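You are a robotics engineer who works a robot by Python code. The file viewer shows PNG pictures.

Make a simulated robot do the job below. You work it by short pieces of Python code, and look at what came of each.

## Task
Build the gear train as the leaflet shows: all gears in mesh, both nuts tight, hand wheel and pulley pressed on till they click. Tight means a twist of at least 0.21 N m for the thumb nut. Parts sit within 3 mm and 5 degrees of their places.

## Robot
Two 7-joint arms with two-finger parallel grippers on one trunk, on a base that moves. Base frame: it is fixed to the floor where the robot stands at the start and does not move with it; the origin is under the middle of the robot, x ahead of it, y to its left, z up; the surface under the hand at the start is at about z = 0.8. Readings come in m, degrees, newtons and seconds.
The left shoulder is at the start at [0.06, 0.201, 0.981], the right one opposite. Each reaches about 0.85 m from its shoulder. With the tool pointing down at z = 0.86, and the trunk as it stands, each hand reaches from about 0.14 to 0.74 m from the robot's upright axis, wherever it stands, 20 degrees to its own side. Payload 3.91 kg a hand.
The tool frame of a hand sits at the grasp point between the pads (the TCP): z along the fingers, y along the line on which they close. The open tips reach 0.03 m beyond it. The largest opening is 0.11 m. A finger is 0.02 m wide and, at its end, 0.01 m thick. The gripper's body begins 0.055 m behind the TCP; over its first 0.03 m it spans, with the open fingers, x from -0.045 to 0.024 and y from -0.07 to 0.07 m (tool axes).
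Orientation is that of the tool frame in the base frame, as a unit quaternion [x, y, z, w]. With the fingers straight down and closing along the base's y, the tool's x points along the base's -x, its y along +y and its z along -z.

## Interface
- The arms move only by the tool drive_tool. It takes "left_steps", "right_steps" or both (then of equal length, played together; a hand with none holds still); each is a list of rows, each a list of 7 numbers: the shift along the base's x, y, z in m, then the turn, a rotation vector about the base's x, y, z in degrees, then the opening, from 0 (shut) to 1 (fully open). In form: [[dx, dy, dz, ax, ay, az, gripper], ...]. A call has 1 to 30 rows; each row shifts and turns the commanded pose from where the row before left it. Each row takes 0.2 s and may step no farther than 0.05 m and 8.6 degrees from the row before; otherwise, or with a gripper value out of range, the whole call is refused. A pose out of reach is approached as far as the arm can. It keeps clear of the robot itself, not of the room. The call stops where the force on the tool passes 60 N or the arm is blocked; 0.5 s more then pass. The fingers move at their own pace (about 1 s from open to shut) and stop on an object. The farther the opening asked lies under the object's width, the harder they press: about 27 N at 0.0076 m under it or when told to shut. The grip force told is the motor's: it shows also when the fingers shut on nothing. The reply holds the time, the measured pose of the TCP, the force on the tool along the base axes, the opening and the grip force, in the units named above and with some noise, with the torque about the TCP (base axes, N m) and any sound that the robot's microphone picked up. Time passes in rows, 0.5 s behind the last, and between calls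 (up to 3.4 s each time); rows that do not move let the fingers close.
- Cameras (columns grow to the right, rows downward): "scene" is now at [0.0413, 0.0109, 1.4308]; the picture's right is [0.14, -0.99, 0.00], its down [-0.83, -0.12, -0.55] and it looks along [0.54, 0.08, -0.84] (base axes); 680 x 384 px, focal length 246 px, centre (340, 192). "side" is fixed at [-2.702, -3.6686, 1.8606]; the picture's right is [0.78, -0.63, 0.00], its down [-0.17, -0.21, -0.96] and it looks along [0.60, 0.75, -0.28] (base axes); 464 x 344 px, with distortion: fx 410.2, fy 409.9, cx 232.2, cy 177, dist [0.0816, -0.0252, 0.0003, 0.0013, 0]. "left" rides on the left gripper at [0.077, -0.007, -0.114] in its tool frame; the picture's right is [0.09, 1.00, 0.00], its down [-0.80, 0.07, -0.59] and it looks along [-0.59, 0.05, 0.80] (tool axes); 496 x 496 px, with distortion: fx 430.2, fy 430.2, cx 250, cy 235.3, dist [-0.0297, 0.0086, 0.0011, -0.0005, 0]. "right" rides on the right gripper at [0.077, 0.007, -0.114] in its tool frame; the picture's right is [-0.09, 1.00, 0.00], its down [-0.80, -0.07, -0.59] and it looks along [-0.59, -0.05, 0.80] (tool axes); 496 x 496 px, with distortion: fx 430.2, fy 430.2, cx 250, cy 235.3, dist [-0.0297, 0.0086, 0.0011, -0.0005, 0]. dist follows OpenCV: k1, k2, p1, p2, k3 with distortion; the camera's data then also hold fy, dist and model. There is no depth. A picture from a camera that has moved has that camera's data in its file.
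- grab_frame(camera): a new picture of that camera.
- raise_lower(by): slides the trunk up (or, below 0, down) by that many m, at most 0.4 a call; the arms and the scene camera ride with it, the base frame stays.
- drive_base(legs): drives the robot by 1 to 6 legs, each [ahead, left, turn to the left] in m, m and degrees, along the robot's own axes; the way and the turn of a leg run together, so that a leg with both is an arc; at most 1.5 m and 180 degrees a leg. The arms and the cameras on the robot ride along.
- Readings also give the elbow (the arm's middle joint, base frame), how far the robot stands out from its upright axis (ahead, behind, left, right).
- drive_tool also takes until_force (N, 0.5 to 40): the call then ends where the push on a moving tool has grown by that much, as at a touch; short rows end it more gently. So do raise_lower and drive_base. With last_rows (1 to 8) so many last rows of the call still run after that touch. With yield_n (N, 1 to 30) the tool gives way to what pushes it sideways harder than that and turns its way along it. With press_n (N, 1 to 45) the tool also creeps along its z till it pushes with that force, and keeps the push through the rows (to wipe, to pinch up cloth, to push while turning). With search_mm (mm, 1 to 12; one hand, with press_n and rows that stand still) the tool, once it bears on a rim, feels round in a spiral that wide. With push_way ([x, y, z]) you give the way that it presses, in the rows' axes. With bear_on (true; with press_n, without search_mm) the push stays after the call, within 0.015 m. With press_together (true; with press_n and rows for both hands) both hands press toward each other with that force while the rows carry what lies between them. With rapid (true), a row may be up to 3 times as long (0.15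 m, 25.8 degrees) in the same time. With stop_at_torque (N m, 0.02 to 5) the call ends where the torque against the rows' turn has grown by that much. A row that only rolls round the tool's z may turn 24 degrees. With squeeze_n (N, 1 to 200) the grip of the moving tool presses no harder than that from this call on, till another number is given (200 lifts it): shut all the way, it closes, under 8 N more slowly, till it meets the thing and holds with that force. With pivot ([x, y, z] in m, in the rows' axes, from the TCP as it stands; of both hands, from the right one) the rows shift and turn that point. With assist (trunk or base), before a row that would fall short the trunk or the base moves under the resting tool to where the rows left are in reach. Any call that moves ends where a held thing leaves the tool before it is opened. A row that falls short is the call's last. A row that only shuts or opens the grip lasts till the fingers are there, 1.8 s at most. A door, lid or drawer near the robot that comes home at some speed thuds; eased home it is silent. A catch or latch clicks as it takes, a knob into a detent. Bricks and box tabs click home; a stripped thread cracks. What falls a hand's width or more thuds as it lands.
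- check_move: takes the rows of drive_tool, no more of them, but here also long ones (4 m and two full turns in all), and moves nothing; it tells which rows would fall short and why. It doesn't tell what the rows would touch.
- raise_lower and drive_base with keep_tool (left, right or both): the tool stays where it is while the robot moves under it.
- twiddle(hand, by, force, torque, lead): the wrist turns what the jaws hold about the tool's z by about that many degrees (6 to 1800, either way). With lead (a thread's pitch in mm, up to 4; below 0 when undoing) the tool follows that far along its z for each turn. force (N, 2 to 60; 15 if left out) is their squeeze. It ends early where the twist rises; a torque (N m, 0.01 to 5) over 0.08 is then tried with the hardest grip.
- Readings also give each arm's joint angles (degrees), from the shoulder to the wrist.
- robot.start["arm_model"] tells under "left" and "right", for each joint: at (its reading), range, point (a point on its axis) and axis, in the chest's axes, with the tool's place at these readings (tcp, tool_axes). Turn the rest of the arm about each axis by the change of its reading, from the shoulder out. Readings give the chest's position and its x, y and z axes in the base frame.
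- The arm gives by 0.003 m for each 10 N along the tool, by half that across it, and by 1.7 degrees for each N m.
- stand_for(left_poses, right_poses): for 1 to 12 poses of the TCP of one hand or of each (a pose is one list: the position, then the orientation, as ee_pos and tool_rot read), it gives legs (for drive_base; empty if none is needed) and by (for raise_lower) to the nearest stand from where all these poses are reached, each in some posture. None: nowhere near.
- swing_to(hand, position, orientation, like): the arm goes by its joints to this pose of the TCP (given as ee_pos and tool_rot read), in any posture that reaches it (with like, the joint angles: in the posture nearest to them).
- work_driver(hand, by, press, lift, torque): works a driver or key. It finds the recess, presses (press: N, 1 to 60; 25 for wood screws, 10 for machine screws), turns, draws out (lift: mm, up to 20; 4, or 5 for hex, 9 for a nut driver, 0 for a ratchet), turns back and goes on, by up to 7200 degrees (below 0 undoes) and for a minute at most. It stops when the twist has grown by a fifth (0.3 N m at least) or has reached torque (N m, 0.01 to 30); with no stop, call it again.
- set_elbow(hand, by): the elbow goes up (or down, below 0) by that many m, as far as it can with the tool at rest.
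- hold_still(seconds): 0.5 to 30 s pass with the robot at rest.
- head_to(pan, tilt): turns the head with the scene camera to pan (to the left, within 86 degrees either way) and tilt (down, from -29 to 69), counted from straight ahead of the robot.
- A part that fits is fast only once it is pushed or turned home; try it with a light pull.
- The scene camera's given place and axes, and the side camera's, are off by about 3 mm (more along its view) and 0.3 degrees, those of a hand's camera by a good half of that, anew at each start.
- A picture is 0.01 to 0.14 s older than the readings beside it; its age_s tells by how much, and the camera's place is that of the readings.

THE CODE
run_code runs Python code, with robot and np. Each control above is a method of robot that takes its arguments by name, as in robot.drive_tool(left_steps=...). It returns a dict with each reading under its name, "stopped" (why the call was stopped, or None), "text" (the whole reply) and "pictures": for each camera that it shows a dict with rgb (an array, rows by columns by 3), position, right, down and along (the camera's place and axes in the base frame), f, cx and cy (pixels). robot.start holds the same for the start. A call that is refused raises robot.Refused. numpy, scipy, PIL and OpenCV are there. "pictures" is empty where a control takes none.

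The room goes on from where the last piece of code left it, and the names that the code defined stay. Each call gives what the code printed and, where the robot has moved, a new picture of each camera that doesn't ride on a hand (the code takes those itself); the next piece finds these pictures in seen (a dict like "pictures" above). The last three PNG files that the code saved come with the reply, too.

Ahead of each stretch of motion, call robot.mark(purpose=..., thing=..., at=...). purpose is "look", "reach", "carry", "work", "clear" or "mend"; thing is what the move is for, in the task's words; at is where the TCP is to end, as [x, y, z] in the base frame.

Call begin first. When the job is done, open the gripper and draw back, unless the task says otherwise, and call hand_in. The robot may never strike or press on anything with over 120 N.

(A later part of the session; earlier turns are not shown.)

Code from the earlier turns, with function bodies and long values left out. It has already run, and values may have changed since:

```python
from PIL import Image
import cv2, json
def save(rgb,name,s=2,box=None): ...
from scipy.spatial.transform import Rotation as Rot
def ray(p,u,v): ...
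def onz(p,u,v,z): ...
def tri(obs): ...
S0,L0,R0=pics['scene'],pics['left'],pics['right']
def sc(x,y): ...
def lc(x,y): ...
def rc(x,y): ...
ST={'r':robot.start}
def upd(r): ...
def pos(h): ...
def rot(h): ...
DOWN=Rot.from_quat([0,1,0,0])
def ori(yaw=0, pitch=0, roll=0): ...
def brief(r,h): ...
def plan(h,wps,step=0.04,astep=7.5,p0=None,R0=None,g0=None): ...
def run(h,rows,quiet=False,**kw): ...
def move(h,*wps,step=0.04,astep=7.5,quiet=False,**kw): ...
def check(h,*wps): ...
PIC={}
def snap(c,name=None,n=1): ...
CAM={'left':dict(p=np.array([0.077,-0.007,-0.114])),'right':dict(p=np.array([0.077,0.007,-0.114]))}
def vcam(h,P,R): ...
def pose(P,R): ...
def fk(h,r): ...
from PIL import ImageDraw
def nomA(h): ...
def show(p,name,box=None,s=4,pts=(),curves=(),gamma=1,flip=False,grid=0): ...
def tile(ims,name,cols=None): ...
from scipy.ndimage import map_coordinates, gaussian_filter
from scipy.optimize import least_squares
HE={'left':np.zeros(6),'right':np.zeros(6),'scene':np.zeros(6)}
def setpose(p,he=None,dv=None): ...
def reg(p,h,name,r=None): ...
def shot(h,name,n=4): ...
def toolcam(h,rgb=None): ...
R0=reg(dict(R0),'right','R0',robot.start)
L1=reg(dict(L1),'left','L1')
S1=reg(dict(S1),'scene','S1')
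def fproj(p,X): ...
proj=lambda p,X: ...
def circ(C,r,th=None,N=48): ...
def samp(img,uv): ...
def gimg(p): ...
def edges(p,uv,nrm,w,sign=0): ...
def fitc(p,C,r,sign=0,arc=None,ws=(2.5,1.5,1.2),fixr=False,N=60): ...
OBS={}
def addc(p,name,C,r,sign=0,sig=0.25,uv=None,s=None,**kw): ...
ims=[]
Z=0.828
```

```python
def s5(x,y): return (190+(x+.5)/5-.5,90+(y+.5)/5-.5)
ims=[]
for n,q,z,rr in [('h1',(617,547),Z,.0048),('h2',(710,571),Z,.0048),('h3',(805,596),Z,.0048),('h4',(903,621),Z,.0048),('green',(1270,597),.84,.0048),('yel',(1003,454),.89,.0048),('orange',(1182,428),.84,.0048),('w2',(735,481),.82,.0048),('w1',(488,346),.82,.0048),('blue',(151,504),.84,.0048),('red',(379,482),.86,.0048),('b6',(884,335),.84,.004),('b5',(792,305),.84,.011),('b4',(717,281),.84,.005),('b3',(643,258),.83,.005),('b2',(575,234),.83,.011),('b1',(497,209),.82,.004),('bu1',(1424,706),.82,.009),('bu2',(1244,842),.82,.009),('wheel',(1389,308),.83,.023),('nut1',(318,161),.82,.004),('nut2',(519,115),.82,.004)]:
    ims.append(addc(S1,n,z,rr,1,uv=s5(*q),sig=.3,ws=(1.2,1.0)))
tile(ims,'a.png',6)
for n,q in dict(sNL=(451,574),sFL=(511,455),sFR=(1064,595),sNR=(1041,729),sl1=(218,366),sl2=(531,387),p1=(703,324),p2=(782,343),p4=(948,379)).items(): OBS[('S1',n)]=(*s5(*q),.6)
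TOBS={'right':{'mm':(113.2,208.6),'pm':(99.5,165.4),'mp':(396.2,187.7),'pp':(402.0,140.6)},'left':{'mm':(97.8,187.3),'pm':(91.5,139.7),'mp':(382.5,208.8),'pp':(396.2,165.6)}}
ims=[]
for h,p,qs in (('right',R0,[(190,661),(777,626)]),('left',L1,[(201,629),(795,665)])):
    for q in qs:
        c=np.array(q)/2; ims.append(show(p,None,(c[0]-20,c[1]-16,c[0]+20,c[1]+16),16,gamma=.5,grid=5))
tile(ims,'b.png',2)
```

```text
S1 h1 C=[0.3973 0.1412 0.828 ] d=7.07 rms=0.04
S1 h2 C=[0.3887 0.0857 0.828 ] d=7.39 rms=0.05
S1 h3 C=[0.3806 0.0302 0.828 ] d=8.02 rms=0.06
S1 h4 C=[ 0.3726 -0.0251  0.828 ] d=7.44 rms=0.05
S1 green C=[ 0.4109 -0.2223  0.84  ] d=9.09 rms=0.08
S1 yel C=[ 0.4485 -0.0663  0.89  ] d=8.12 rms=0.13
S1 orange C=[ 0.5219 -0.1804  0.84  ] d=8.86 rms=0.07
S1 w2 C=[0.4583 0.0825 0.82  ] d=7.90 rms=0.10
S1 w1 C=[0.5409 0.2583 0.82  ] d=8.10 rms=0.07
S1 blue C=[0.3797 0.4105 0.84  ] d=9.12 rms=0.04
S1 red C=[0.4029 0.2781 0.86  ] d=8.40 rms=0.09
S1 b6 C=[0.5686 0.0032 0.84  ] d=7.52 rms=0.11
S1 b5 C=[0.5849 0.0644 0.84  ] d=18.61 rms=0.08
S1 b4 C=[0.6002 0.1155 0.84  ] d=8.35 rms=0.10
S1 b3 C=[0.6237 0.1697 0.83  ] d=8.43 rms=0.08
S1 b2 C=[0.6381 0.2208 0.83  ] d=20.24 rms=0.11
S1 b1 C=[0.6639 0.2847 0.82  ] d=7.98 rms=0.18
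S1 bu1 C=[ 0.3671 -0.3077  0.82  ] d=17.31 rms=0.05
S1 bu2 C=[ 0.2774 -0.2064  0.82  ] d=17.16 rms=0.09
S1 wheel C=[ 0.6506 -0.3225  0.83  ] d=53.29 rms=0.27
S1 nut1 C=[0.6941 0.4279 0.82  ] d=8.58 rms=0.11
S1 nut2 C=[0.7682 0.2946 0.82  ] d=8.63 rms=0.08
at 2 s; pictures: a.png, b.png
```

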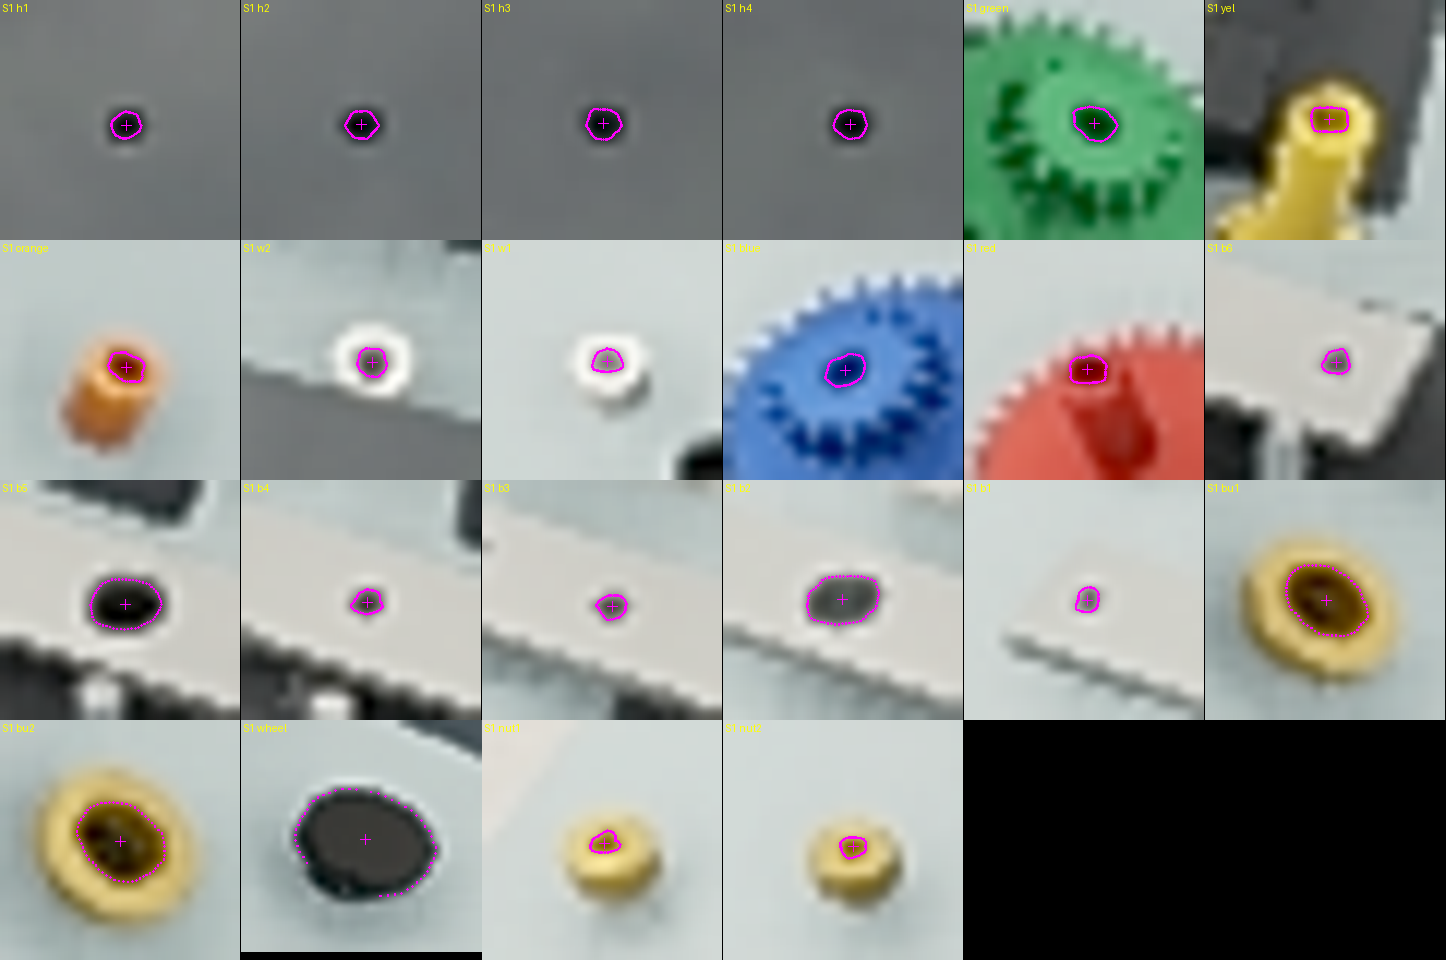

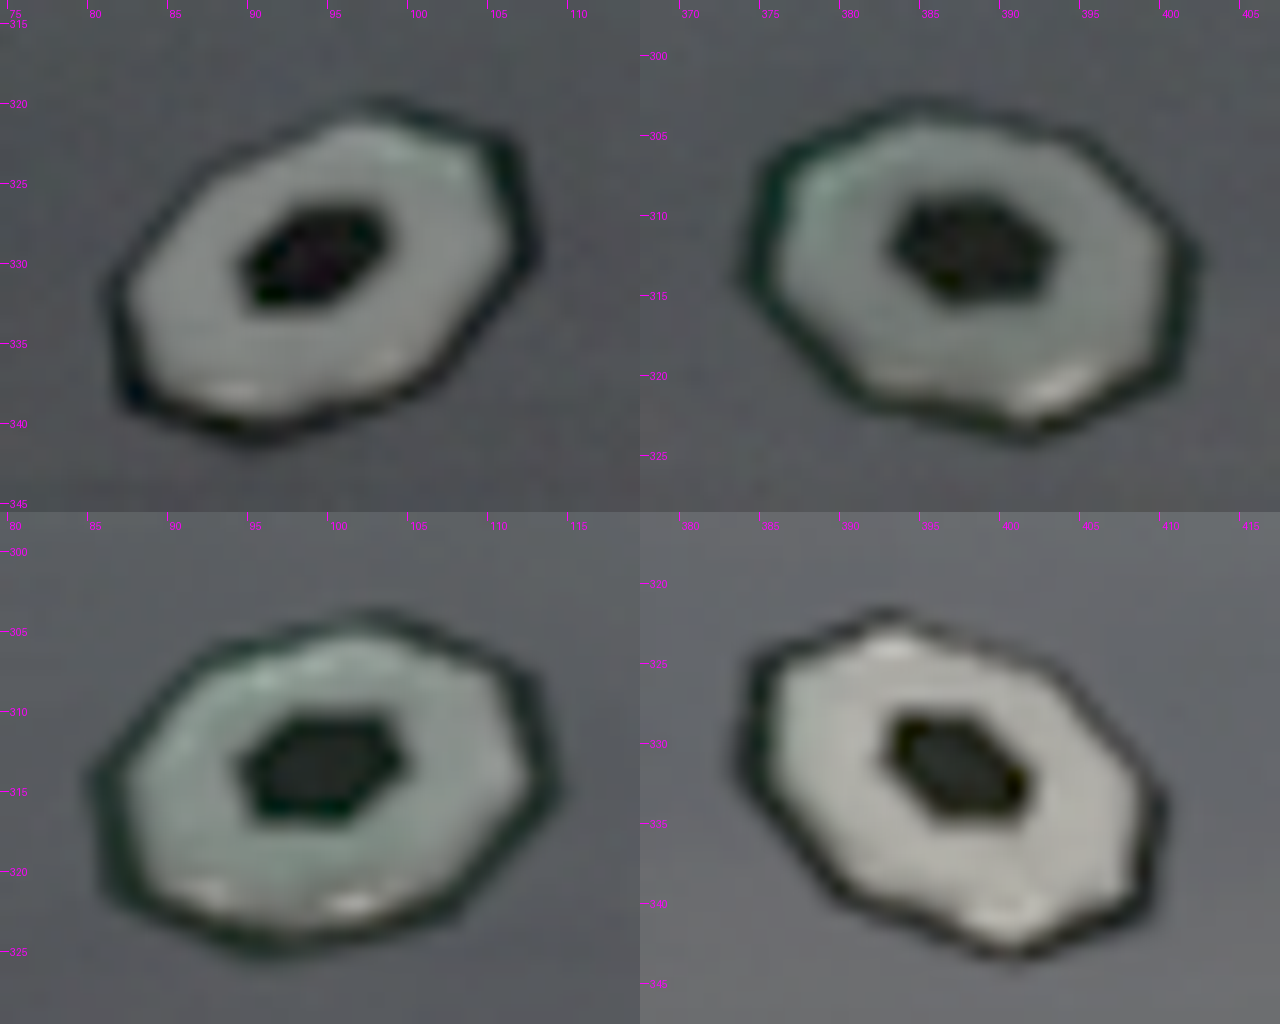

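```python
TOBS['right'].update(sm=(94.3,329.6),sp=(388.3,312.2)); TOBS['left'].update(sm=(99.6,313.5),sp=(396.8,331.5))
PL=dict(x=0.383,y=0.053,yaw=np.radians(-8.3),z=0.828,pitch=0.0555,sa=0.166,sb=0.043,sz=0.0005,st=0.148,sth=0.06)
TL_=dict(w=0.0095,z=0.029,g=0.055,sx=0.024,sy=0.03,sz=-0.057)
PTS={}; ZPRI={}; EQZ=[]; EXTRA=[]
def plate_pts(P):
    e=np.array([-np.sin(P['yaw']),np.cos(P['yaw']),0]); n=np.array([np.cos(P['yaw']),np.sin(P['yaw']),0]); c=np.array([P['x'],P['y'],P['z']]); up=np.array([0,0,1.])
    o={f'h{i+1}':c+(1.5-i)*P['pitch']*e for i in range(4)}
    for nm,a,b in (('sNL',1,-1),('sFL',1,1),('sFR',-1,1),('sNR',-1,-1)): o[nm]=c+a*P['sa']*e+b*P['sb']*n+up*P['sz']
    for nm,a in (('L',1),('R',-1)): o['st'+nm+'0']=c+a*P['st']*e; o['st'+nm]=o['st'+nm+'0']+up*P['sth']
    return o
def tool_pts(T):
    o={a+b:np.array([sx*T['w'],sy*T['g'],T['z']]) for a,sx in (('m',-1),('p',1)) for b,sy in (('m',-1),('p',1))}
    o.update(sm=np.array([T['sx'],-T['sy'],T['sz']]),sp=np.array([T['sx'],T['sy'],T['sz']])); return o
def BA(verbose=True,free=None):
    global PL,TL_
    pp=plate_pts(PL); cnt={}
    for (v,n) in OBS: cnt.setdefault(n,[]).append(v)
    names=[n for n in cnt if n not in pp and (len(cnt[n])>1 or n in ZPRI)]
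    for n in names:
        if n not in PTS: PTS[n]=tri([(PIC[v],*OBS[(v,n)][:2]) for v in cnt[n]])[0] if n not in ZPRI else onz(PIC[cnt[n][0]],*OBS[(cnt[n][0],n)][:2],ZPRI[n][0])
    views=sorted({v for v,n in OBS if n in pp or n in names}); hv=[v for v in views if PIC[v]['hand']!='scene']
    pk,tk=list(PL),list(TL_); T0=dict(w=(0.0098,.0006),z=(0.03,.001),g=(0.055,.0003),sx=(0.024,.004),sy=(0.03,.02),sz=(-0.057,.01))
    x0=np.concatenate([HE['left'],HE['right'],HE['scene'],[PL[k] for k in pk],[TL_[k] for k in tk]]+[PIC[v].get('dv',np.zeros(6)) for v in hv]+[PTS[n] for n in names])
    byv={v:[n for (w,n) in OBS if w==v and (n in pp or n in names)] for v in views}
    O={v:np.array([OBS[(v,n)] for n in byv[v]]) for v in views}
    tc={h:toolcam(h) for h in TOBS}
    def unpack(x):
        he=dict(left=x[:6],right=x[6:12],scene=x[12:18]); i=18
        P=dict(zip(pk,x[i:i+len(pk)])); i+=len(pk); T=dict(zip(tk,x[i:i+len(tk)])); i+=len(tk)
        dv={v:x[i+6*k:i+6*k+6] for k,v in enumerate(hv)}; i+=6*len(hv)
        X={n:x[i+3*k:i+3*k+3] for k,n in enumerate(names)}; return he,P,T,dv,X
    d=np.radians
    def f(x,det=False):
        he,P,T,dv,X=unpack(x); X={**X,**plate_pts(P)}; r=[]; D={}
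        for v in views:
            p=setpose(PIC[v],he[PIC[v]['hand']],dv.get(v)); e=fproj(p,np.array([X[n] for n in byv[v]]))-O[v][:,:2]; r.append((e/O[v][:,2:]).ravel()); D[v]=e
        tp=tool_pts(T)
        for h in TOBS:
            q=setpose(tc[h],he[h]); e=fproj(q,np.array([tp[k] for k in TOBS[h]]))-np.array(list(TOBS[h].values())); r.append(e.ravel()/0.4); D[h]=e
            r+= [he[h][:3]/.0013,he[h][3:]/d(.2)]
        r+=[he['scene'][:3]/.0035,he['scene'][3:]/d(.3),[(T[k]-T0[k][0])/T0[k][1] for k in tk],[(P['sz']-.0005)/.001,(P['st']-.148)/.01,(P['sth']-.06)/.02]]
        for v in hv: r+=[dv[v][:3]/.0003,dv[v][3:]/d(.06)]
        r.append([(X[n][2]-z)/s for n,(z,s) in ZPRI.items() if n in X])
        r.append([(X[a][2]-X[b][2])/.0002 for a,b in EQZ if a in X and b in X])
        for g in EXTRA: r.append(np.atleast_1d(g(X,P)))
        return D if det else np.concatenate(r)
    s=least_squares(f,x0,x_scale=1e-3,loss='soft_l1',f_scale=2,max_nfev=30)
    he,P,T,dv,X=unpack(s.x); HE.update({k:v.copy() for k,v in he.items()}); PL={k:float(v) for k,v in P.items()}; TL_={k:float(v) for k,v in T.items()}; PTS.update({k:v.copy() for k,v in X.items()}); PTS.update(plate_pts(PL))
    for v in hv: PIC[v]['dv']=dv[v].copy()
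    D=f(s.x,True)
    for p in PIC.values():
        if 'hand' in p: setpose(p)
    sd=np.sqrt(np.diag(np.linalg.pinv(s.jac.T@s.jac))); she,sP,sT,_,sX=unpack(sd)
    if verbose:
        print('cost',round(s.cost,1),'n',len(s.fun))
        for h in HE: print(h,(HE[h][:3]*1e3).round(2),np.degrees(HE[h][3:]).round(2),'sd',(she[h][:3]*1e3).round(2),np.degrees(she[h][3:]).round(2))
        print('plate',{k:(round(v,4),round(float(sP[k]),4)) for k,v in PL.items()}); print('tool',{k:round(v,4) for k,v in TL_.items()})
        for n in names:
            if free is None or n in free: print(' ',n,PTS[n],(sX[n]*1e3).round(1))
        for v in views:
            for n,e,o in zip(byv[v],D[v],O[v]):
                if np.abs(e).max()>2.5*o[2]: print('  outlier',v,n,e.round(2))
        if free is None: print({h:D[h].round(1).tolist() for h in TOBS})
EQZ+=[('green','blue'),('w1','w2'),('sl1','sl2'),('p2','p4')]
BA()
```

```text
cost 41.5 n 159
left [ 1.28  2.15 -0.97] [ 0.07 -0.11 -0.12] sd [0.59 0.27 0.94] [0.08 0.14 0.07]
right [ 1.47 -0.64 -1.72] [-0.14 -0.05 -0.04] sd [0.59 0.35 0.95] [0.1  0.13 0.08]
scene [ 0.23 -2.85 -0.93] [-0.01  0.15  0.1 ] sd [2.   2.36 2.02] [0.17 0.19 0.13]
plate {'x': (0.3827, 0.001), 'y': (0.0551, 0.0008), 'yaw': (-0.1455, 0.0017), 'z': (0.8267, 0.002), 'pitch': (0.0558, 0.0002), 'sa': (0.1664, 0.0006), 'sb': (0.0427, 0.0003), 'sz': (0.0017, 0.0007), 'st': (0.148, 0.01), 'sth': (0.06, 0.02)}
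tool {'w': 0.0097, 'z': 0.0279, 'g': 0.0556, 'sx': 0.0252, 'sy': 0.0244, 'sz': -0.0672}
  p4 [ 0.5041 -0.0379  0.8749] [3.  1.  5.2]
  p2 [0.5193 0.0596 0.8749] [3.2 1.8 5.2]
  green [ 0.4094 -0.2227  0.8404] [1.4 2.  3.3]
  yel [ 0.4521 -0.0707  0.8815] [2.  1.  4.1]
  orange [ 0.513  -0.1785  0.8497] [4.2 2.6 7.2]
  w2 [0.455  0.0787 0.8216] [1.4 1.  2.7]
  b6 [0.5645 0.0002 0.8391] [3.9 1.2 5.6]
  b5 [0.5908 0.0634 0.8282] [3.7 1.5 5. ]
  blue [0.3788 0.4078 0.8404] [1.2 1.2 3.3]
  red [0.4019 0.2767 0.8575] [1.1 0.7 2.5]
  w1 [0.5352 0.2541 0.8216] [1.9 0.8 2.7]
  sl1 [0.4683 0.399  0.8557] [2.3 1.3 4.2]
  sl2 [0.4801 0.2118 0.8557] [2.4 1.4 4.2]
  b3 [0.618  0.1679 0.831 ] [2.6 1.1 3. ]
  b2 [0.6346 0.2199 0.8283] [3.1 1.  3.4]
  outlier S1 blue [-0.06 -0.78]
  outlier S1 sl2 [-1.81 -0.16]
{'right': [[0.0, 0.2], [-0.5, -0.2], [-0.2, -0.2], [-0.0, 0.2], [0.2, 0.3], [-0.0, -0.4]], 'left': [[0.3, -0.3], [0.3, 0.4], [-0.1, 0.2], [0.2, -0.3], [-0.1, -0.2], [-0.0, 0.2]]}
at 2 s; pictures: none, as the robot has not moved
```

```python
YAW=-8.3
def G(w): return float(np.clip(w/0.11,0,1))
p1=PTS['p2']+(PTS['p2']-PTS['p4'])/2; print(p1)
robot.mark(purpose='reach',thing='pin 1',at=[*p1[:2],0.882])
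move('right',([0.508,0.075,1.0],ori(YAW,6),G(.07)))
A=shot('right','R1')
move('right',([*p1[:2],0.935],ori(YAW),G(.034)))
B=shot('right','R2')
for p,n in ((A,'a.png'),(B,'b.png')): show(p,n,s=3,pts=fproj(p,np.array(list(PTS.values())+[p1])),grid=20,gamma=.8)
```

```text
[0.5269 0.1083 0.8749]
t=2.9 right p=[0.5061 0.0743 0.9984] ypr=[-8.1 -6.1 -0.1] F=[0.7, 0.9, 0.7] M=[-0.01, -0.03, -0.03] gap=0.0699 gf=0.1 stop=None
   > right joints allow a turn about the tool's z of: [160.0, -240.0]
t=4.5 right p=[0.5284 0.1096 0.9354] ypr=[-8.7 -0.  -0.1] F=[0.9, -1.0, -0.5] M=[-0.03, 0.02, -0.02] gap=0.0339 gf=0.0 stop=None
   > right joints allow a turn about the tool's z of: [130.0, -240.0]
at 4 s; pictures: scene, side, a.png, b.png
```

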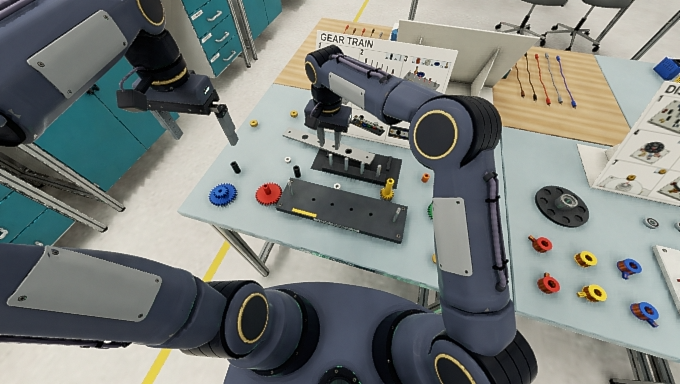

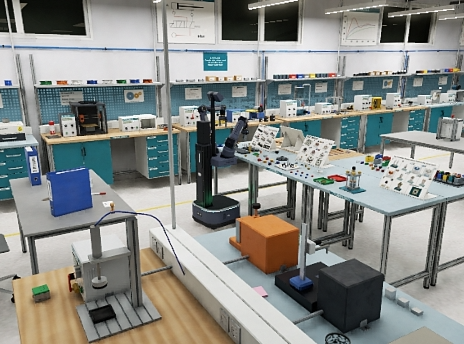

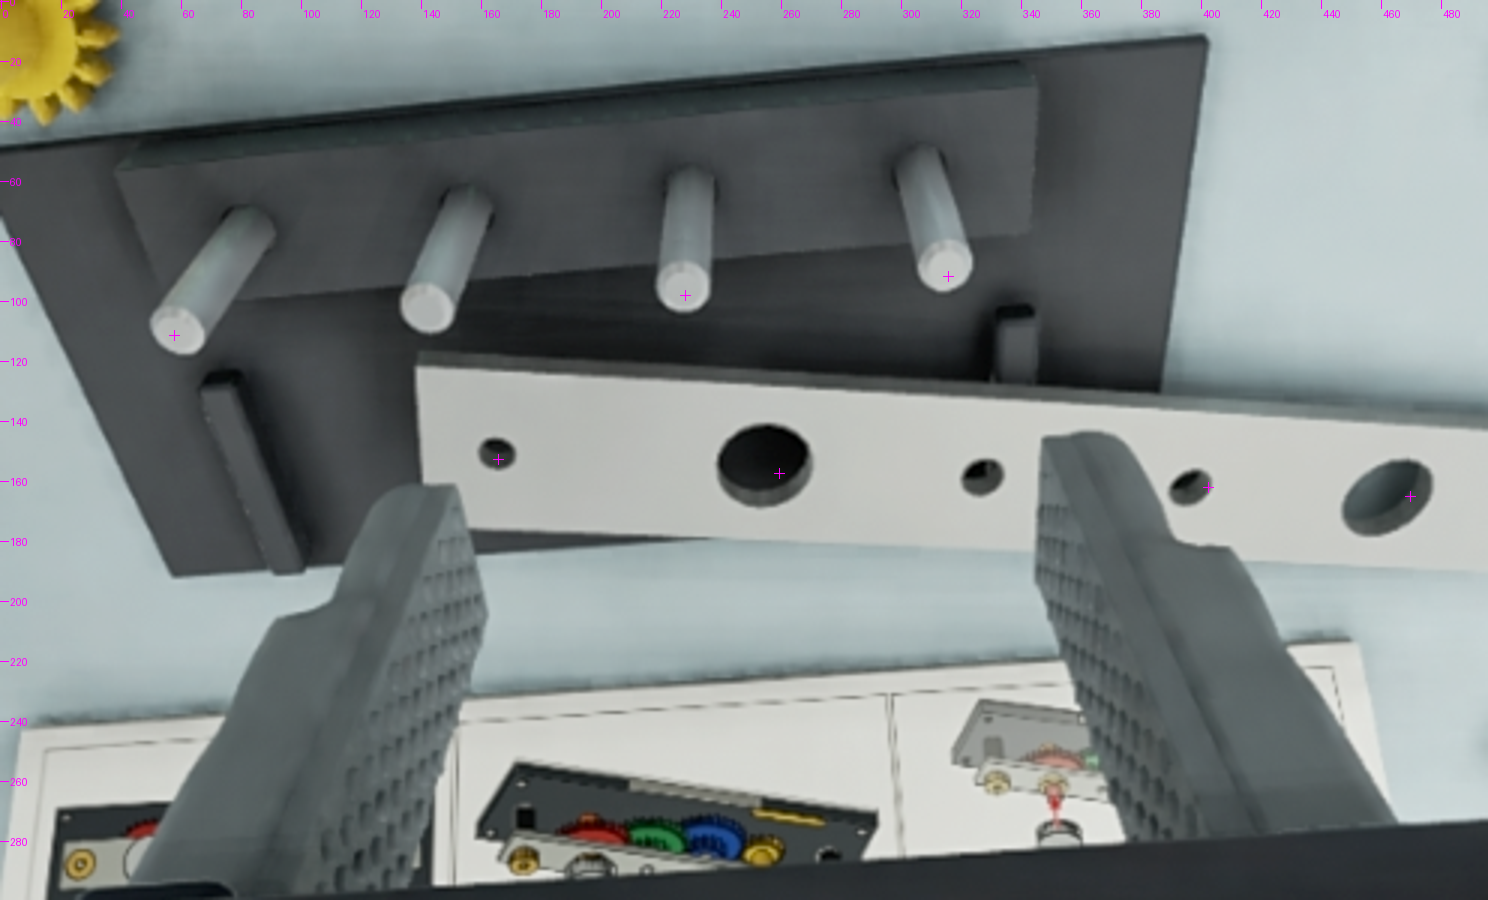

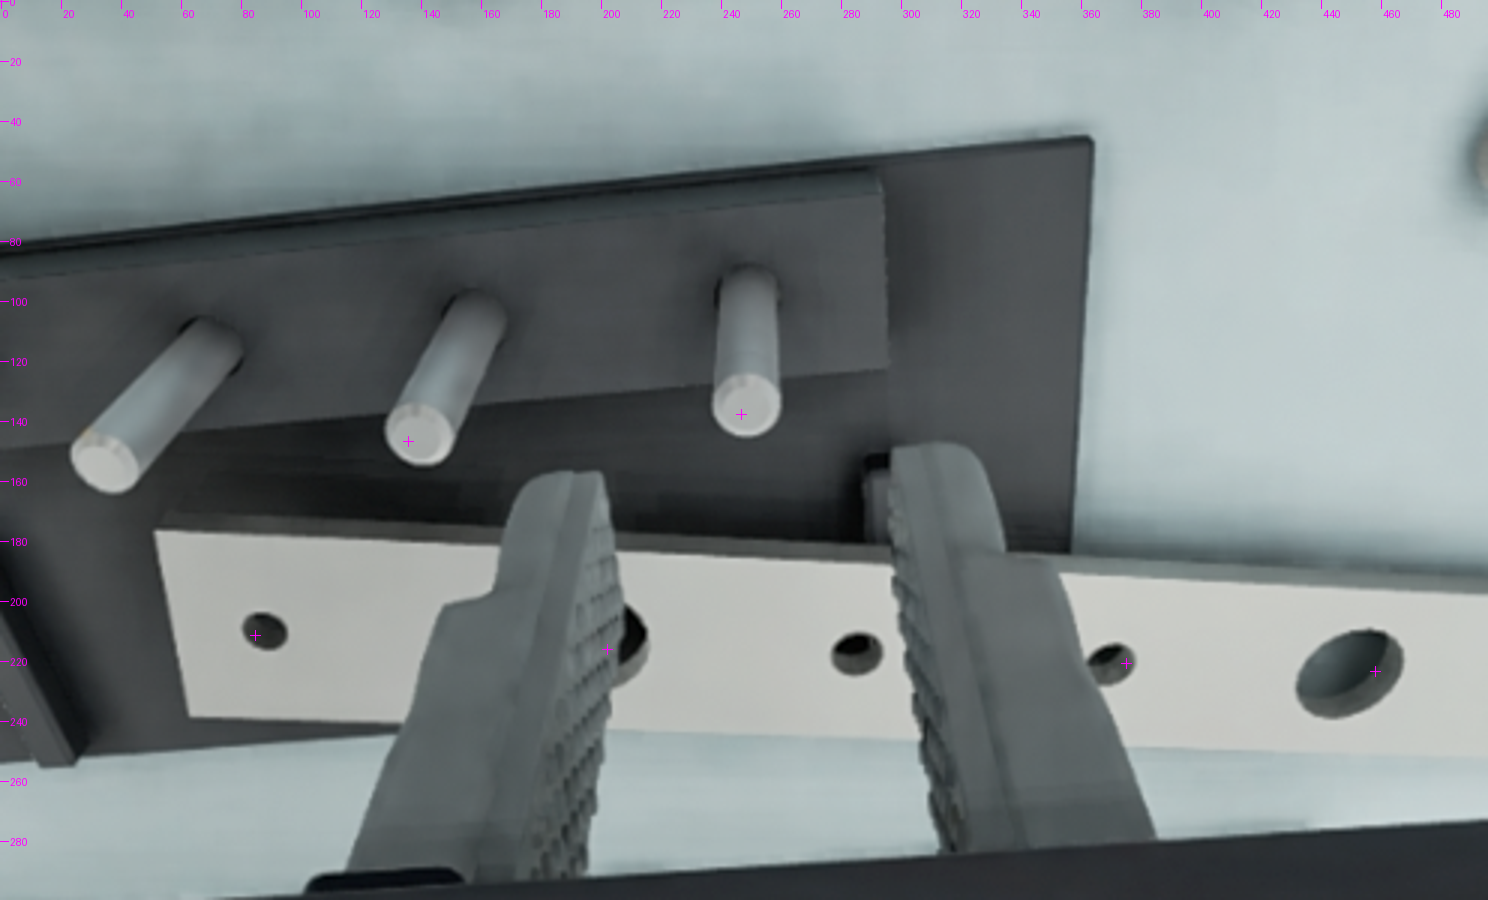

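```python
LOG=[robot.start,ST['r']]
def upd(r):
    ST['r']=r; LOG.append({k:v for k,v in r.items() if k!='pictures'}); return r
for i in range(5):
    r=upd(robot.hold_still(seconds=0.5)); c=snap('right')
    print(r['time'],r['right_ee_pos'],r['right_tool_rot'],r['left_ee_pos'],r['left_tool_rot'],c['position'],c['along'],r['right_joint angles'],r['right_force'])
c=snap('right',None,4)
a=cv2.cvtColor(PIC['R2']['rgb'],cv2.COLOR_RGB2GRAY).astype(np.float32)[20:140,0:400]; b=cv2.cvtColor(c['rgb'],cv2.COLOR_RGB2GRAY).astype(np.float32)[20:140,0:400]
print(cv2.phaseCorrelate(a,b), np.abs(a-b).mean())
```

```text
5.0 [0.5284, 0.1097, 0.9354] [0.076, 0.997, -0.001, 0.0] [0.3643, 0.3344, 1.0918] [0.0, 1.0, 0.0, -0.001] [0.4514 0.1295 1.0506] [ 0.5773 -0.1424 -0.804 ] [-33.3, 60.4, 7.8, 52.9, -22.9, 80.6, 53.1] [0.2, 0.1, 0.4]
5.5 [0.5284, 0.1097, 0.9353] [0.076, 0.997, -0.001, 0.0] [0.3643, 0.3344, 1.0918] [0.0, 1.0, 0.0, -0.001] [0.4513 0.1295 1.0505] [ 0.5772 -0.1424 -0.804 ] [-33.3, 60.4, 7.8, 52.9, -22.9, 80.6, 53.1] [-0.1, -0.1, -0.9]
6.0 [0.5284, 0.1097, 0.9353] [0.076, 0.997, -0.001, 0.0] [0.3643, 0.3344, 1.0918] [0.0, 1.0, 0.0, -0.001] [0.4514 0.1295 1.0505] [ 0.5772 -0.1424 -0.804 ] [-33.3, 60.4, 7.8, 52.9, -22.9, 80.6, 53.1] [-0.1, -0.7, -0.6]
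6.5 [0.5284, 0.1097, 0.9353] [0.076, 0.997, -0.001, 0.0] [0.3643, 0.3344, 1.0918] [0.0, 1.0, 0.0, -0.001] [0.4513 0.1295 1.0505] [ 0.5772 -0.1424 -0.804 ] [-33.3, 60.4, 7.8, 52.9, -22.9, 80.6, 53.1] [0.1, 0.2, 0.1]
7.0 [0.5284, 0.1097, 0.9353] [0.076, 0.997, -0.001, 0.0] [0.3643, 0.3344, 1.0918] [0.0, 1.0, 0.0, -0.001] [0.4513 0.1295 1.0505] [ 0.5772 -0.1424 -0.804 ] [-33.3, 60.4, 7.8, 52.9, -22.9, 80.6, 53.1] [1.0, 0.3, 0.2]
((-0.0493181741815647, 0.05221695202774157), 0.9821012376944224) 1.1344583
at 7 s; pictures: scene, side
```

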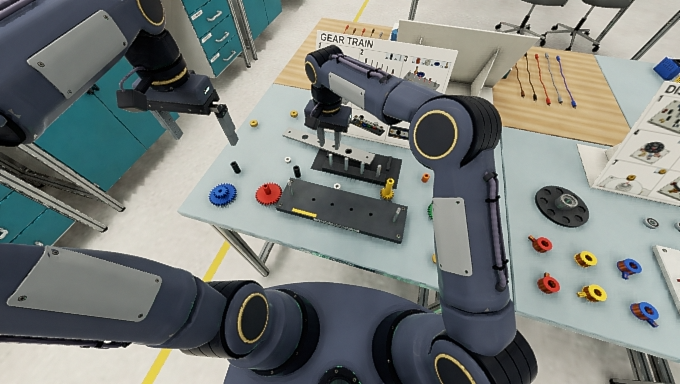

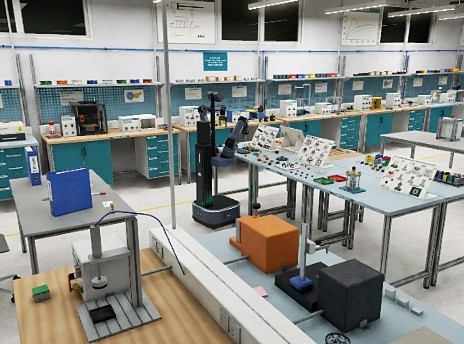

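```python
L2=shot('left','L2')
def gray(p): return cv2.cvtColor(np.asarray(p['rgb']),cv2.COLOR_RGB2GRAY).astype(np.float32)
for p in (L0,L1,L2):
    q=dict(p); q.update(position=L1['position'],right=L1['right'],down=L1['down'],along=L1['along'])
    print([ (fitc(q,PTS[n],.0048,1)[0][:2]*1e3).round(2).tolist() for n in ('h1','blue','red','w1')], p.get('P0',p['position']), p.get('tp'))
print([l['left_joint angles'] for l in LOG[:3]],[l['chest position'] for l in LOG[:3]],[l['robot x, y, heading'] for l in LOG[:3]])
```

```text
[[394.35, 138.28], [378.79, 408.23], [401.71, 277.09], [535.02, 254.44]] [0.287  0.3256 1.2083] None
[[394.56, 138.16], [378.95, 407.88], [401.9, 276.73], [535.2, 254.1]] [0.287  0.3266 1.2072] [0.3639 0.3328 1.0928]
[[394.63, 138.1], [379.11, 408.05], [401.96, 276.69], [535.38, 254.08]] [0.287  0.3268 1.207 ] [0.3643 0.3344 1.0918]
[[4.8, -1.5, 2.2, 90.7, -20.0, 89.8, -2.8], [4.8, -1.6, 2.2, 90.7, -20.0, 89.9, -2.8], [4.8, -1.6, 2.2, 90.7, -20.0, 89.9, -2.8]] [[0.0025, -0.0001, 0.9806], [0.0028, 0.0015, 0.9804], [0.0028, 0.0015, 0.9804]] [[0.0007, -0.0035, 0.0], [0.0007, -0.0035, 0.0], [0.0007, -0.0035, 0.0]]
at 7 s; pictures: none, as the robot has not moved
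```

```python
S2=shot('scene','S2',8)
for p in (S0,S1,S2):
    q=dict(p); q.pop('g',None); q.update(position=S1['position'],right=S1['right'],down=S1['down'],along=S1['along'])
    print([ (fitc(q,PTS[n],.004,1,ws=(1.2,1,1))[0][:2]*1e3).round(2).tolist() for n in ('h1','h2','h3','h4','blue','red','w1')], p.get('P0',p['position']),p['A0'][2] if 'A0' in p else p['along'])
print(LOG[-1]['text'])
ims=[]
def u3(x,y,s=3): return ((x+.5)/s-.5,(y+.5)/s-.5)
for n,q in dict(p4=(178,330),p3=(428,307),p2=(683,287),p1=(945,266)).items(): ims.append(addc(PIC['R1'],n,0.875,0.0045,-1,uv=u3(*q),ws=(1.5,1.2),arc=(-120,120),sig=.3))
for n,q in dict(p3=(105,464),p2=(420,434),p1=(747,405)).items(): ims.append(addc(PIC['R2'],n,0.875,0.0045,-1,uv=u3(*q),ws=(1.5,1.2),arc=(-120,120),sig=.3))
for n in ('p4','p3','p2'): ims.append(addc(R0,n,0.875,0.0047,-1,uv=OBS[('R0',n)][:2],ws=(1.5,1.2),arc=(-120,120),sig=.3))
for n,q,z,rr in [('b6',(497,453),.839,.004),('b5',(765,465),.835,.011),('b4',(983,477),.833,.005),('b3',(1191,487),.83,.005),('b2',(1387,497),.826,.011)]: ims.append(addc(PIC['R1'],n,z,rr,1,uv=u3(*q),sig=.3))
for n,q,z,rr in [('b6',(265,631),.839,.004),('b4',(857,654),.833,.005),('b3',(1111,665),.83,.005),('b2',(1350,674),.826,.011)]: ims.append(addc(PIC['R2'],n,z,rr,1,uv=u3(*q),sig=.3))
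tile(ims,'a.png',5)
```

```text
[[395.2, 138.71], [386.89, 83.42], [378.86, 27.98], [371.01, -27.3], [376.17, 406.51], [401.59, 276.02], [535.84, 254.74]] [0.0413 0.0109 1.4308] [ 0.5424  0.079  -0.8364]
[[395.3, 138.65], [386.84, 83.3], [378.93, 27.82], [371.03, -27.46], [376.3, 406.53], [401.48, 276.07], [535.81, 254.65]] [0.0414 0.0111 1.4308] [ 0.5423  0.0789 -0.8365]
[[395.14, 138.28], [387.02, 83.07], [378.84, 27.47], [370.88, -27.76], [376.12, 406.47], [401.42, 275.88], [535.88, 254.25]] [0.0422 0.0118 1.4308] [ 0.5419  0.0785 -0.8368]
time: 7.0
left_ee_pos: [0.3643, 0.3344, 1.0918]
left_tool_rot: [0.0, 1.0, 0.0, -0.001]
left_force: [0.0, 0.5, 1.1]
left_mean force: [-0.31, 0.1, 0.09]
left_moment: [0.01, 0.0, -0.01]
left_finger_gap: 0.11
left_grip_force: 0.0
left_joint angles: [4.8, -1.6, 2.2, 90.7, -20.0, 89.9, -2.8]
left_elbow: [0.0519, 0.318, 1.2981]
right_ee_pos: [0.5284, 0.1097, 0.9353]
right_tool_rot: [0.076, 0.997, -0.001, 0.0]
right_force: [1.0, 0.3, 0.2]
right_mean force: [0.24, 0.3, -0.2]
right_moment: [0.0, -0.01, 0.0]
right_finger_gap: 0.0339
right_grip_force: 0.0
right_joint angles: [-33.3, 60.4, 7.8, 52.9, -22.9, 80.6, 53.1]
right_elbow: [0.304, -0.1079, 1.1922]
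trunk travel left (down, up): [-0.425, 0.165]
robot x, y, heading: [0.0007, -0.0035, 0.0]
stands out: [0.58, 0.287, 0.403, 0.296]
chest position: [0.0028, 0.0015, 0.9804]
chest axes: [[1.0, 0.0, -0.0018], [0.0, 1.0, -0.0011], [0.0018, 0.0011, 1.0]]
head pan, tilt: [8.3, 56.7]
R1 p4 C=[ 0.5032 -0.0367  0.875 ] d=9.99 rms=0.06
R1 p3 C=[0.5103 0.0115 0.875 ] d=10.15 rms=0.11
R1 p2 C=[0.5174 0.0596 0.875 ] d=10.17 rms=0.08
R1 p1 C=[0.5244 0.1079 0.875 ] d=10.19 rms=0.11
R2 p3 C=[0.5114 0.0139 0.875 ] d=9.89 rms=0.12
R2 p2 C=[0.5185 0.0615 0.875 ] d=10.03 rms=0.11
R2 p1 C=[0.5255 0.1095 0.875 ] d=10.02 rms=0.10
R0 p4 C=[ 0.5036 -0.038   0.875 ] d=10.65 rms=0.11
R0 p3 C=[0.5112 0.0108 0.875 ] d=10.67 rms=0.07
R0 p2 C=[0.5185 0.0598 0.875 ] d=10.38 rms=0.11
R1 b6 C=[0.563  0.0004 0.839 ] d=8.29 rms=0.11
R1 b5 C=[0.5838 0.061  0.835 ] d=22.99 rms=0.17
R1 b4 C=[0.6006 0.1125 0.833 ] d=10.03 rms=0.21
R1 b3 C=[0.6177 0.1636 0.83  ] d=10.11 rms=0.18
R1 b2 C=[0.6355 0.2148 0.826 ] d=22.63 rms=0.29
R2 b6 C=[0.5639 0.0023 0.839 ] d=8.53 rms=0.11
R2 b4 C=[0.6013 0.114  0.833 ] d=10.13 rms=0.20
R2 b3 C=[0.6183 0.1649 0.83  ] d=9.93 rms=0.16
R2 b2 C=[0.6359 0.2154 0.826 ] d=22.52 rms=0.33
at 7 s; pictures: a.png
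```

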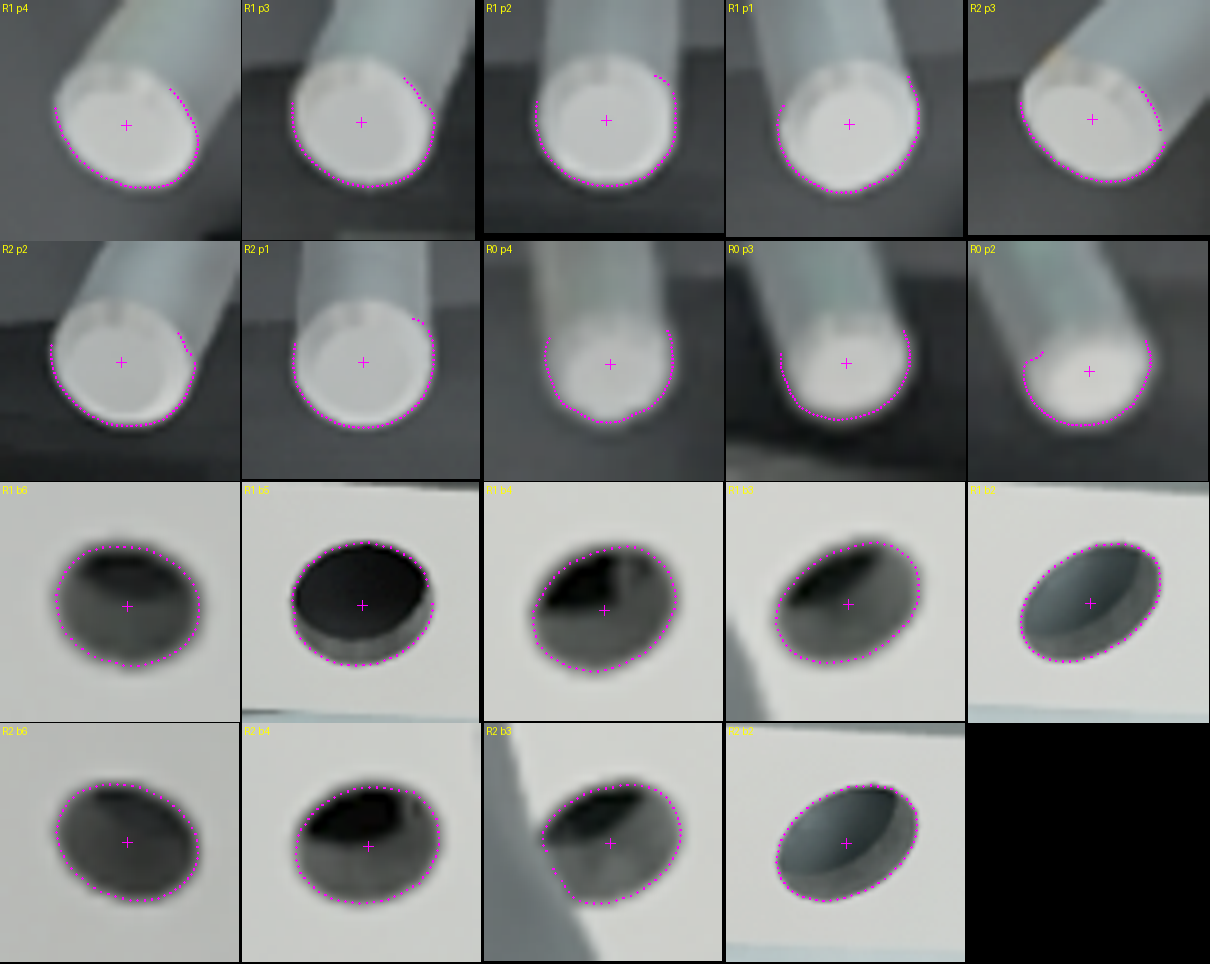

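```python
def given(p):
    q=dict(p)
    if 'P0' in p: q['position']=p['P0']; q['right'],q['down'],q['along']=p['A0']
    return q
for p in (L0,L1,L2):
    q=given(p); print([(fitc(q,onz(q,*OBS[('L1',n)][:2],PTS[n][2]),.0048,1)[0][:2]*1e3).round(2).tolist() for n in ('h1','blue','red','w1')])
for n in ('p1','p2','p3','p4','b6','b5','b4','b3','b2'):
    vs=[v for v in ('R0','R1','R2') if (v,n) in OBS]
    print(n,vs,*tri([(given(PIC[v]),*OBS[(v,n)][:2]) for v in vs]),'|',*tri([(PIC[v],*OBS[(v,n)][:2]) for v in vs]))
for v in ('R0','leaf1','R1','R2','L1','L2'):
    p=PIC[v]; h=p['hand']; Rc=Rot.from_matrix(p['A0'].T@CAM[h]['A'])
    print(v,((p['P0']-Rc.apply(CAM[h]['p'])-p['tp'])*1e3).round(1),(Rc*p['tR'].inv()).as_rotvec(degrees=True).round(2),(Rc*DOWN.inv()).as_euler('ZYX',degrees=True).round(2))
```

```text
[[394.1, 137.1], [379.55, 406.84], [402.02, 275.53], [534.93, 252.7]]
[[393.55, 138.26], [378.61, 406.94], [401.23, 276.12], [533.56, 253.55]]
[[393.56, 138.31], [378.67, 407.11], [401.2, 276.18], [533.61, 253.63]]
p1 ['R1', 'R2'] [0.5324 0.1085 0.8577] [0.7, 0.7] | [0.5294 0.1085 0.8649] [0.3, 0.3]
p2 ['R0', 'R1', 'R2'] [0.5212 0.0588 0.8662] [0.4, 1.1, 0.7] | [0.519  0.0601 0.8731] [0.6, 1.1, 0.7]
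p3 ['R0', 'R1', 'R2'] [0.5136 0.009  0.8666] [0.4, 1.0, 0.6] | [0.5123 0.0111 0.8719] [0.6, 1.1, 0.7]
p4 ['R0', 'R1'] [ 0.5054 -0.0404  0.8683] [0.6, 0.6] | [ 0.5042 -0.0378  0.8732] [0.3, 0.3]
b6 ['R0', 'R1', 'R2'] [ 0.5676 -0.0023  0.8302] [0.6, 1.0, 0.5] | [0.5652 0.0002 0.8365] [0.6, 1.0, 0.6]
b5 ['R0', 'R1'] [0.5879 0.0595 0.8282] [0.6, 0.6] | [0.5837 0.061  0.8366] [0.8, 0.8]
b4 ['R1', 'R2'] [0.618  0.1133 0.8074] [0.5, 0.5] | [0.6082 0.1133 0.8222] [0.3, 0.3]
b3 ['R1', 'R2'] [0.6455 0.1719 0.7923] [0.4, 0.4] | [0.6264 0.1667 0.8186] [0.3, 0.3]
b2 ['R1', 'R2'] [0.6786 0.2369 0.7718] [0.2, 0.2] | [0.6387 0.2166 0.8223] [0.3, 0.3]
R0 [-2.4 -0.1 -0.1] [-0.08  0.   -0.1 ] [0.01 0.11 0.03]
leaf1 [-1.  -1.1  1.9] [0.09 0.   0.07] [ -3.1  -33.96   0.1 ]
R1 [-0.7 -0.6  1.1] [ 0.1  -0.1  -0.11] [-8.27 -6.19 -0.03]
R2 [-2.   1.1  1.2] [0.02 0.03 0.03] [-8.69  0.02 -0.1 ]
L1 [-0.3  0.7  0.1] [-0.09  0.1   0.03] [ 0.03  0.21 -0.09]
L2 [-0.7 -0.8  0.9] [-0.11  0.1   0.03] [ 0.03  0.22 -0.11]
at 7 s; pictures: none, as the robot has not moved
```

```python
def fuse(p):
    h=p['hand']; Rc=Rot.from_matrix(p['A0'].T@CAM[h]['A']); Pc=p['P0']-Rc.apply(CAM[h]['p']+np.array([.001,0,-.001]))
    p.setdefault('ee',p['tp'].copy()); p.setdefault('eR',p['tR'])
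    p['tp']=(p['ee']+Pc)/2; p['tR']=Rot.from_rotvec(0.6*(Rc*p['eR'].inv()).as_rotvec())*p['eR']; p['dv']=np.zeros(6); return setpose(p)
for p in PIC.values():
    if p.get('hand') in ('left','right'): fuse(p)
def shot(h,name,n=4):
    p=reg(snap(h,None,n),h,name)
    if h!='scene':
        fuse(p); p['cmd']=CMD[h][0].copy()
    return p
import inspect
DVS=[.0006,.07]
def BA(verbose=True,free=None):
    global PL,TL_
    pp=plate_pts(PL); cnt={}
    for (v,n) in OBS: cnt.setdefault(n,[]).append(v)
    names=[n for n in cnt if n not in pp and (len(cnt[n])>1 or n in ZPRI)]
    for n in names:
        if n not in PTS: PTS[n]=tri([(PIC[v],*OBS[(v,n)][:2]) for v in cnt[n]])[0] if n not in ZPRI else onz(PIC[cnt[n][0]],*OBS[(cnt[n][0],n)][:2],ZPRI[n][0])
    views=sorted({v for v,n in OBS if n in pp or n in names}); hv=[v for v in views if PIC[v]['hand']!='scene']
    pk,tk=list(PL),list(TL_); T0=dict(w=(0.0098,.0006),z=(0.03,.001),g=(0.055,.0003),sx=(0.024,.004),sy=(0.03,.02),sz=(-0.057,.01))
    x0=np.concatenate([HE['left'],HE['right'],HE['scene'],[PL[k] for k in pk],[TL_[k] for k in tk]]+[PIC[v].get('dv',np.zeros(6)) for v in hv]+[PTS[n] for n in names])
    byv={v:[n for (w,n) in OBS if w==v and (n in pp or n in names)] for v in views}
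    O={v:np.array([OBS[(v,n)] for n in byv[v]]) for v in views}
    tc={h:toolcam(h) for h in TOBS}
    def unpack(x):
        he=dict(left=x[:6],right=x[6:12],scene=x[12:18]); i=18
        P=dict(zip(pk,x[i:i+len(pk)])); i+=len(pk); T=dict(zip(tk,x[i:i+len(tk)])); i+=len(tk)
        dv={v:x[i+6*k:i+6*k+6] for k,v in enumerate(hv)}; i+=6*len(hv)
        X={n:x[i+3*k:i+3*k+3] for k,n in enumerate(names)}; return he,P,T,dv,X
    d=np.radians; cache={}
    def f(x,det=False):
        he,P,T,dv,X=unpack(x); X={**X,**plate_pts(P)}; r=[]; D={}
        for v in views:
            hh=he[PIC[v]['hand']]; XX=np.array([X[n] for n in byv[v]]); key=(v,hh.tobytes(),dv[v].tobytes() if v in dv else 0,XX.tobytes())
            if key not in cache: cache[key]=fproj(setpose(PIC[v],hh,dv.get(v)),XX)-O[v][:,:2]
            e=cache[key]; r.append((e/O[v][:,2:]).ravel()); D[v]=e
        tp=tool_pts(T)
        for h in TOBS:
            q=setpose(tc[h],he[h]); e=fproj(q,np.array([tp[k] for k in TOBS[h]]))-np.array(list(TOBS[h].values())); r.append(e.ravel()/0.4); D[h]=e
            r+= [(he[h][:3]-[.001,0,-.001])/.0013,he[h][3:]/d(.2)]
        r+=[he['scene'][:3]/.0035,he['scene'][3:]/d(.3),[(T[k]-T0[k][0])/T0[k][1] for k in tk],[(P['sz']-.0005)/.001,(P['st']-.148)/.01,(P['sth']-.06)/.02]]
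        for v in hv: r+=[dv[v][:3]/DVS[0],dv[v][3:]/d(DVS[1])]
        r.append([(X[n][2]-z)/s for n,(z,s) in ZPRI.items() if n in X])
        r.append([(X[a][2]-X[b][2])/.0002 for a,b in EQZ if a in X and b in X])
        for g in EXTRA: r.append(np.atleast_1d(g(X,P)))
        return D if det else np.concatenate(r)
    s=least_squares(f,x0,x_scale=1e-3,loss='soft_l1',f_scale=2,max_nfev=25,ftol=1e-4)
    he,P,T,dv,X=unpack(s.x); HE.update({k:v.copy() for k,v in he.items()}); PL={k:float(v) for k,v in P.items()}; TL_={k:float(v) for k,v in T.items()}; PTS.update({k:v.copy() for k,v in X.items()}); PTS.update(plate_pts(PL))
    for v in hv: PIC[v]['dv']=dv[v].copy()
    D=f(s.x,True)
    for p in PIC.values():
        if 'hand' in p: setpose(p)
    sd=np.sqrt(np.diag(np.linalg.pinv(s.jac.T@s.jac))); she,sP,sT,_,sX=unpack(sd)
    if verbose:
        print('cost',round(s.cost,1),'n',len(s.fun))
        for h in HE: print(h,(HE[h][:3]*1e3).round(2),np.degrees(HE[h][3:]).round(2),'sd',(she[h][:3]*1e3).round(2),np.degrees(she[h][3:]).round(2))
        print('plate',{k:(round(v,4),round(float(sP[k]),4)) for k,v in PL.items()}); print('tool',{k:round(v,4) for k,v in TL_.items()})
        for n in names:
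            if free is None or n in free: print(' ',n,PTS[n],(sX[n]*1e3).round(1))
        for v in views:
            if v in hv and (free is None or v in free): print('  dv',v,(dv[v][:3]*1e3).round(1),np.degrees(dv[v][3:]).round(2))
            for n,e,o in zip(byv[v],D[v],O[v]):
                if np.abs(e).max()>2.5*o[2]: print('  outlier',v,n,e.round(2))
def vpose(p): return p['tp']+p['dv'][:3], Rot.from_rotvec(p['dv'][3:])*p['tR']
EQZ[:]=[('green','blue'),('w1','w2'),('sl1','sl2'),('p2','p4'),('p1','p4'),('p3','p4')]
def bridge_con(X,P):
    if not all(k in X for k in ('b2','b3','b4','b5','b6')): return []
    e=(X['b5']-X['b2'])/3
    return np.concatenate([(X['b3']-X['b2']-e)/.0002,(X['b4']-X['b2']-2*e)/.0002,(X['b6']-X['b5']-e/np.linalg.norm(e)*(P['st']-1.5*P['pitch']))/.0003,[(np.linalg.norm(e)-P['pitch'])/.0001]])
EXTRA[:]=[bridge_con]
for k in [('S1','sl2'),('S1','blue')]: OBS[k]=(*OBS[k][:2],1.0)
import time; t=time.time(); BA(); print(time.time()-t)
print(vpose(PIC['R2'])[0],PTS['p1']-vpose(PIC['R2'])[0])
```

```text
cost 14.5 n 221
left [0.62 1.8  0.23] [-0.07  0.02 -0.16] sd [0.47 0.22 0.83] [0.07 0.11 0.07]
right [ 0.82 -0.2  -0.5 ] [0.02 0.06 0.02] sd [0.47 0.27 0.83] [0.08 0.11 0.07]
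scene [-1.39 -2.66 -3.71] [-0.11  0.23 -0.12] sd [1.92 2.21 2.11] [0.16 0.18 0.12]
plate {'x': (0.3834, 0.0007), 'y': (0.0537, 0.0005), 'yaw': (-0.1471, 0.0017), 'z': (0.8189, 0.0015), 'pitch': (0.0563, 0.0002), 'sa': (0.1682, 0.0004), 'sb': (0.0432, 0.0002), 'sz': (0.0019, 0.0007), 'st': (0.1504, 0.0006), 'sth': (0.06, 0.02)}
tool {'w': 0.0096, 'z': 0.0286, 'g': 0.0553, 'sx': 0.0229, 'sy': 0.0252, 'sz': -0.0643}
  p4 [ 0.506  -0.0404  0.8673] [0.7 0.7 1.2]
  p3 [0.5134 0.0091 0.8673] [0.7 0.5 1.2]
  p2 [0.5208 0.0586 0.8673] [0.7 0.5 1.2]
  green [ 0.4123 -0.2304  0.8259] [1.4 1.7 3.5]
  yel [ 0.4554 -0.0735  0.8703] [1.8 0.7 3.8]
  orange [ 0.5239 -0.1876  0.8268] [3.4 2.  5.7]
  w2 [0.4576 0.0782 0.8105] [1.1 0.8 2.2]
  b6 [ 0.567  -0.0021  0.8313] [0.9 0.7 1.4]
  b5 [0.5888 0.0599 0.8264] [0.9 0.5 1.4]
  blue [0.3816 0.4124 0.8259] [1.2 1.1 3.5]
  red [0.4044 0.2771 0.8466] [1.  0.6 2.2]
  w1 [0.5401 0.2545 0.8105] [1.5 0.7 2.2]
  sl1 [0.4763 0.4041 0.8373] [2.1 1.1 3.8]
  sl2 [0.4884 0.2085 0.8373] [2.1 1.3 3.8]
  b3 [0.626  0.166  0.8179] [1.  0.5 1.4]
  b2 [0.6446 0.219  0.8136] [1.1 0.6 1.5]
  b4 [0.6075 0.1128 0.8222] [0.9 0.5 1.4]
  p1 [0.528  0.1083 0.8673] [0.7 0.4 1.2]
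  dv L1 [-0.3  0.1  0.1] [ 0.    0.01 -0.01]
  dv R0 [ 0.2  0.  -0. ] [-0.   -0.01 -0.01]
  dv R1 [ 0.1  0.6 -0.1] [-0.01  0.02  0.02]
  dv R2 [ 0.1 -0.7  0.1] [ 0.01 -0.01 -0.01]
3.556171178817749
[0.528  0.1093 0.9356] [ 0.0001 -0.001  -0.0683]
at 7 s; pictures: none, as the robot has not moved
```

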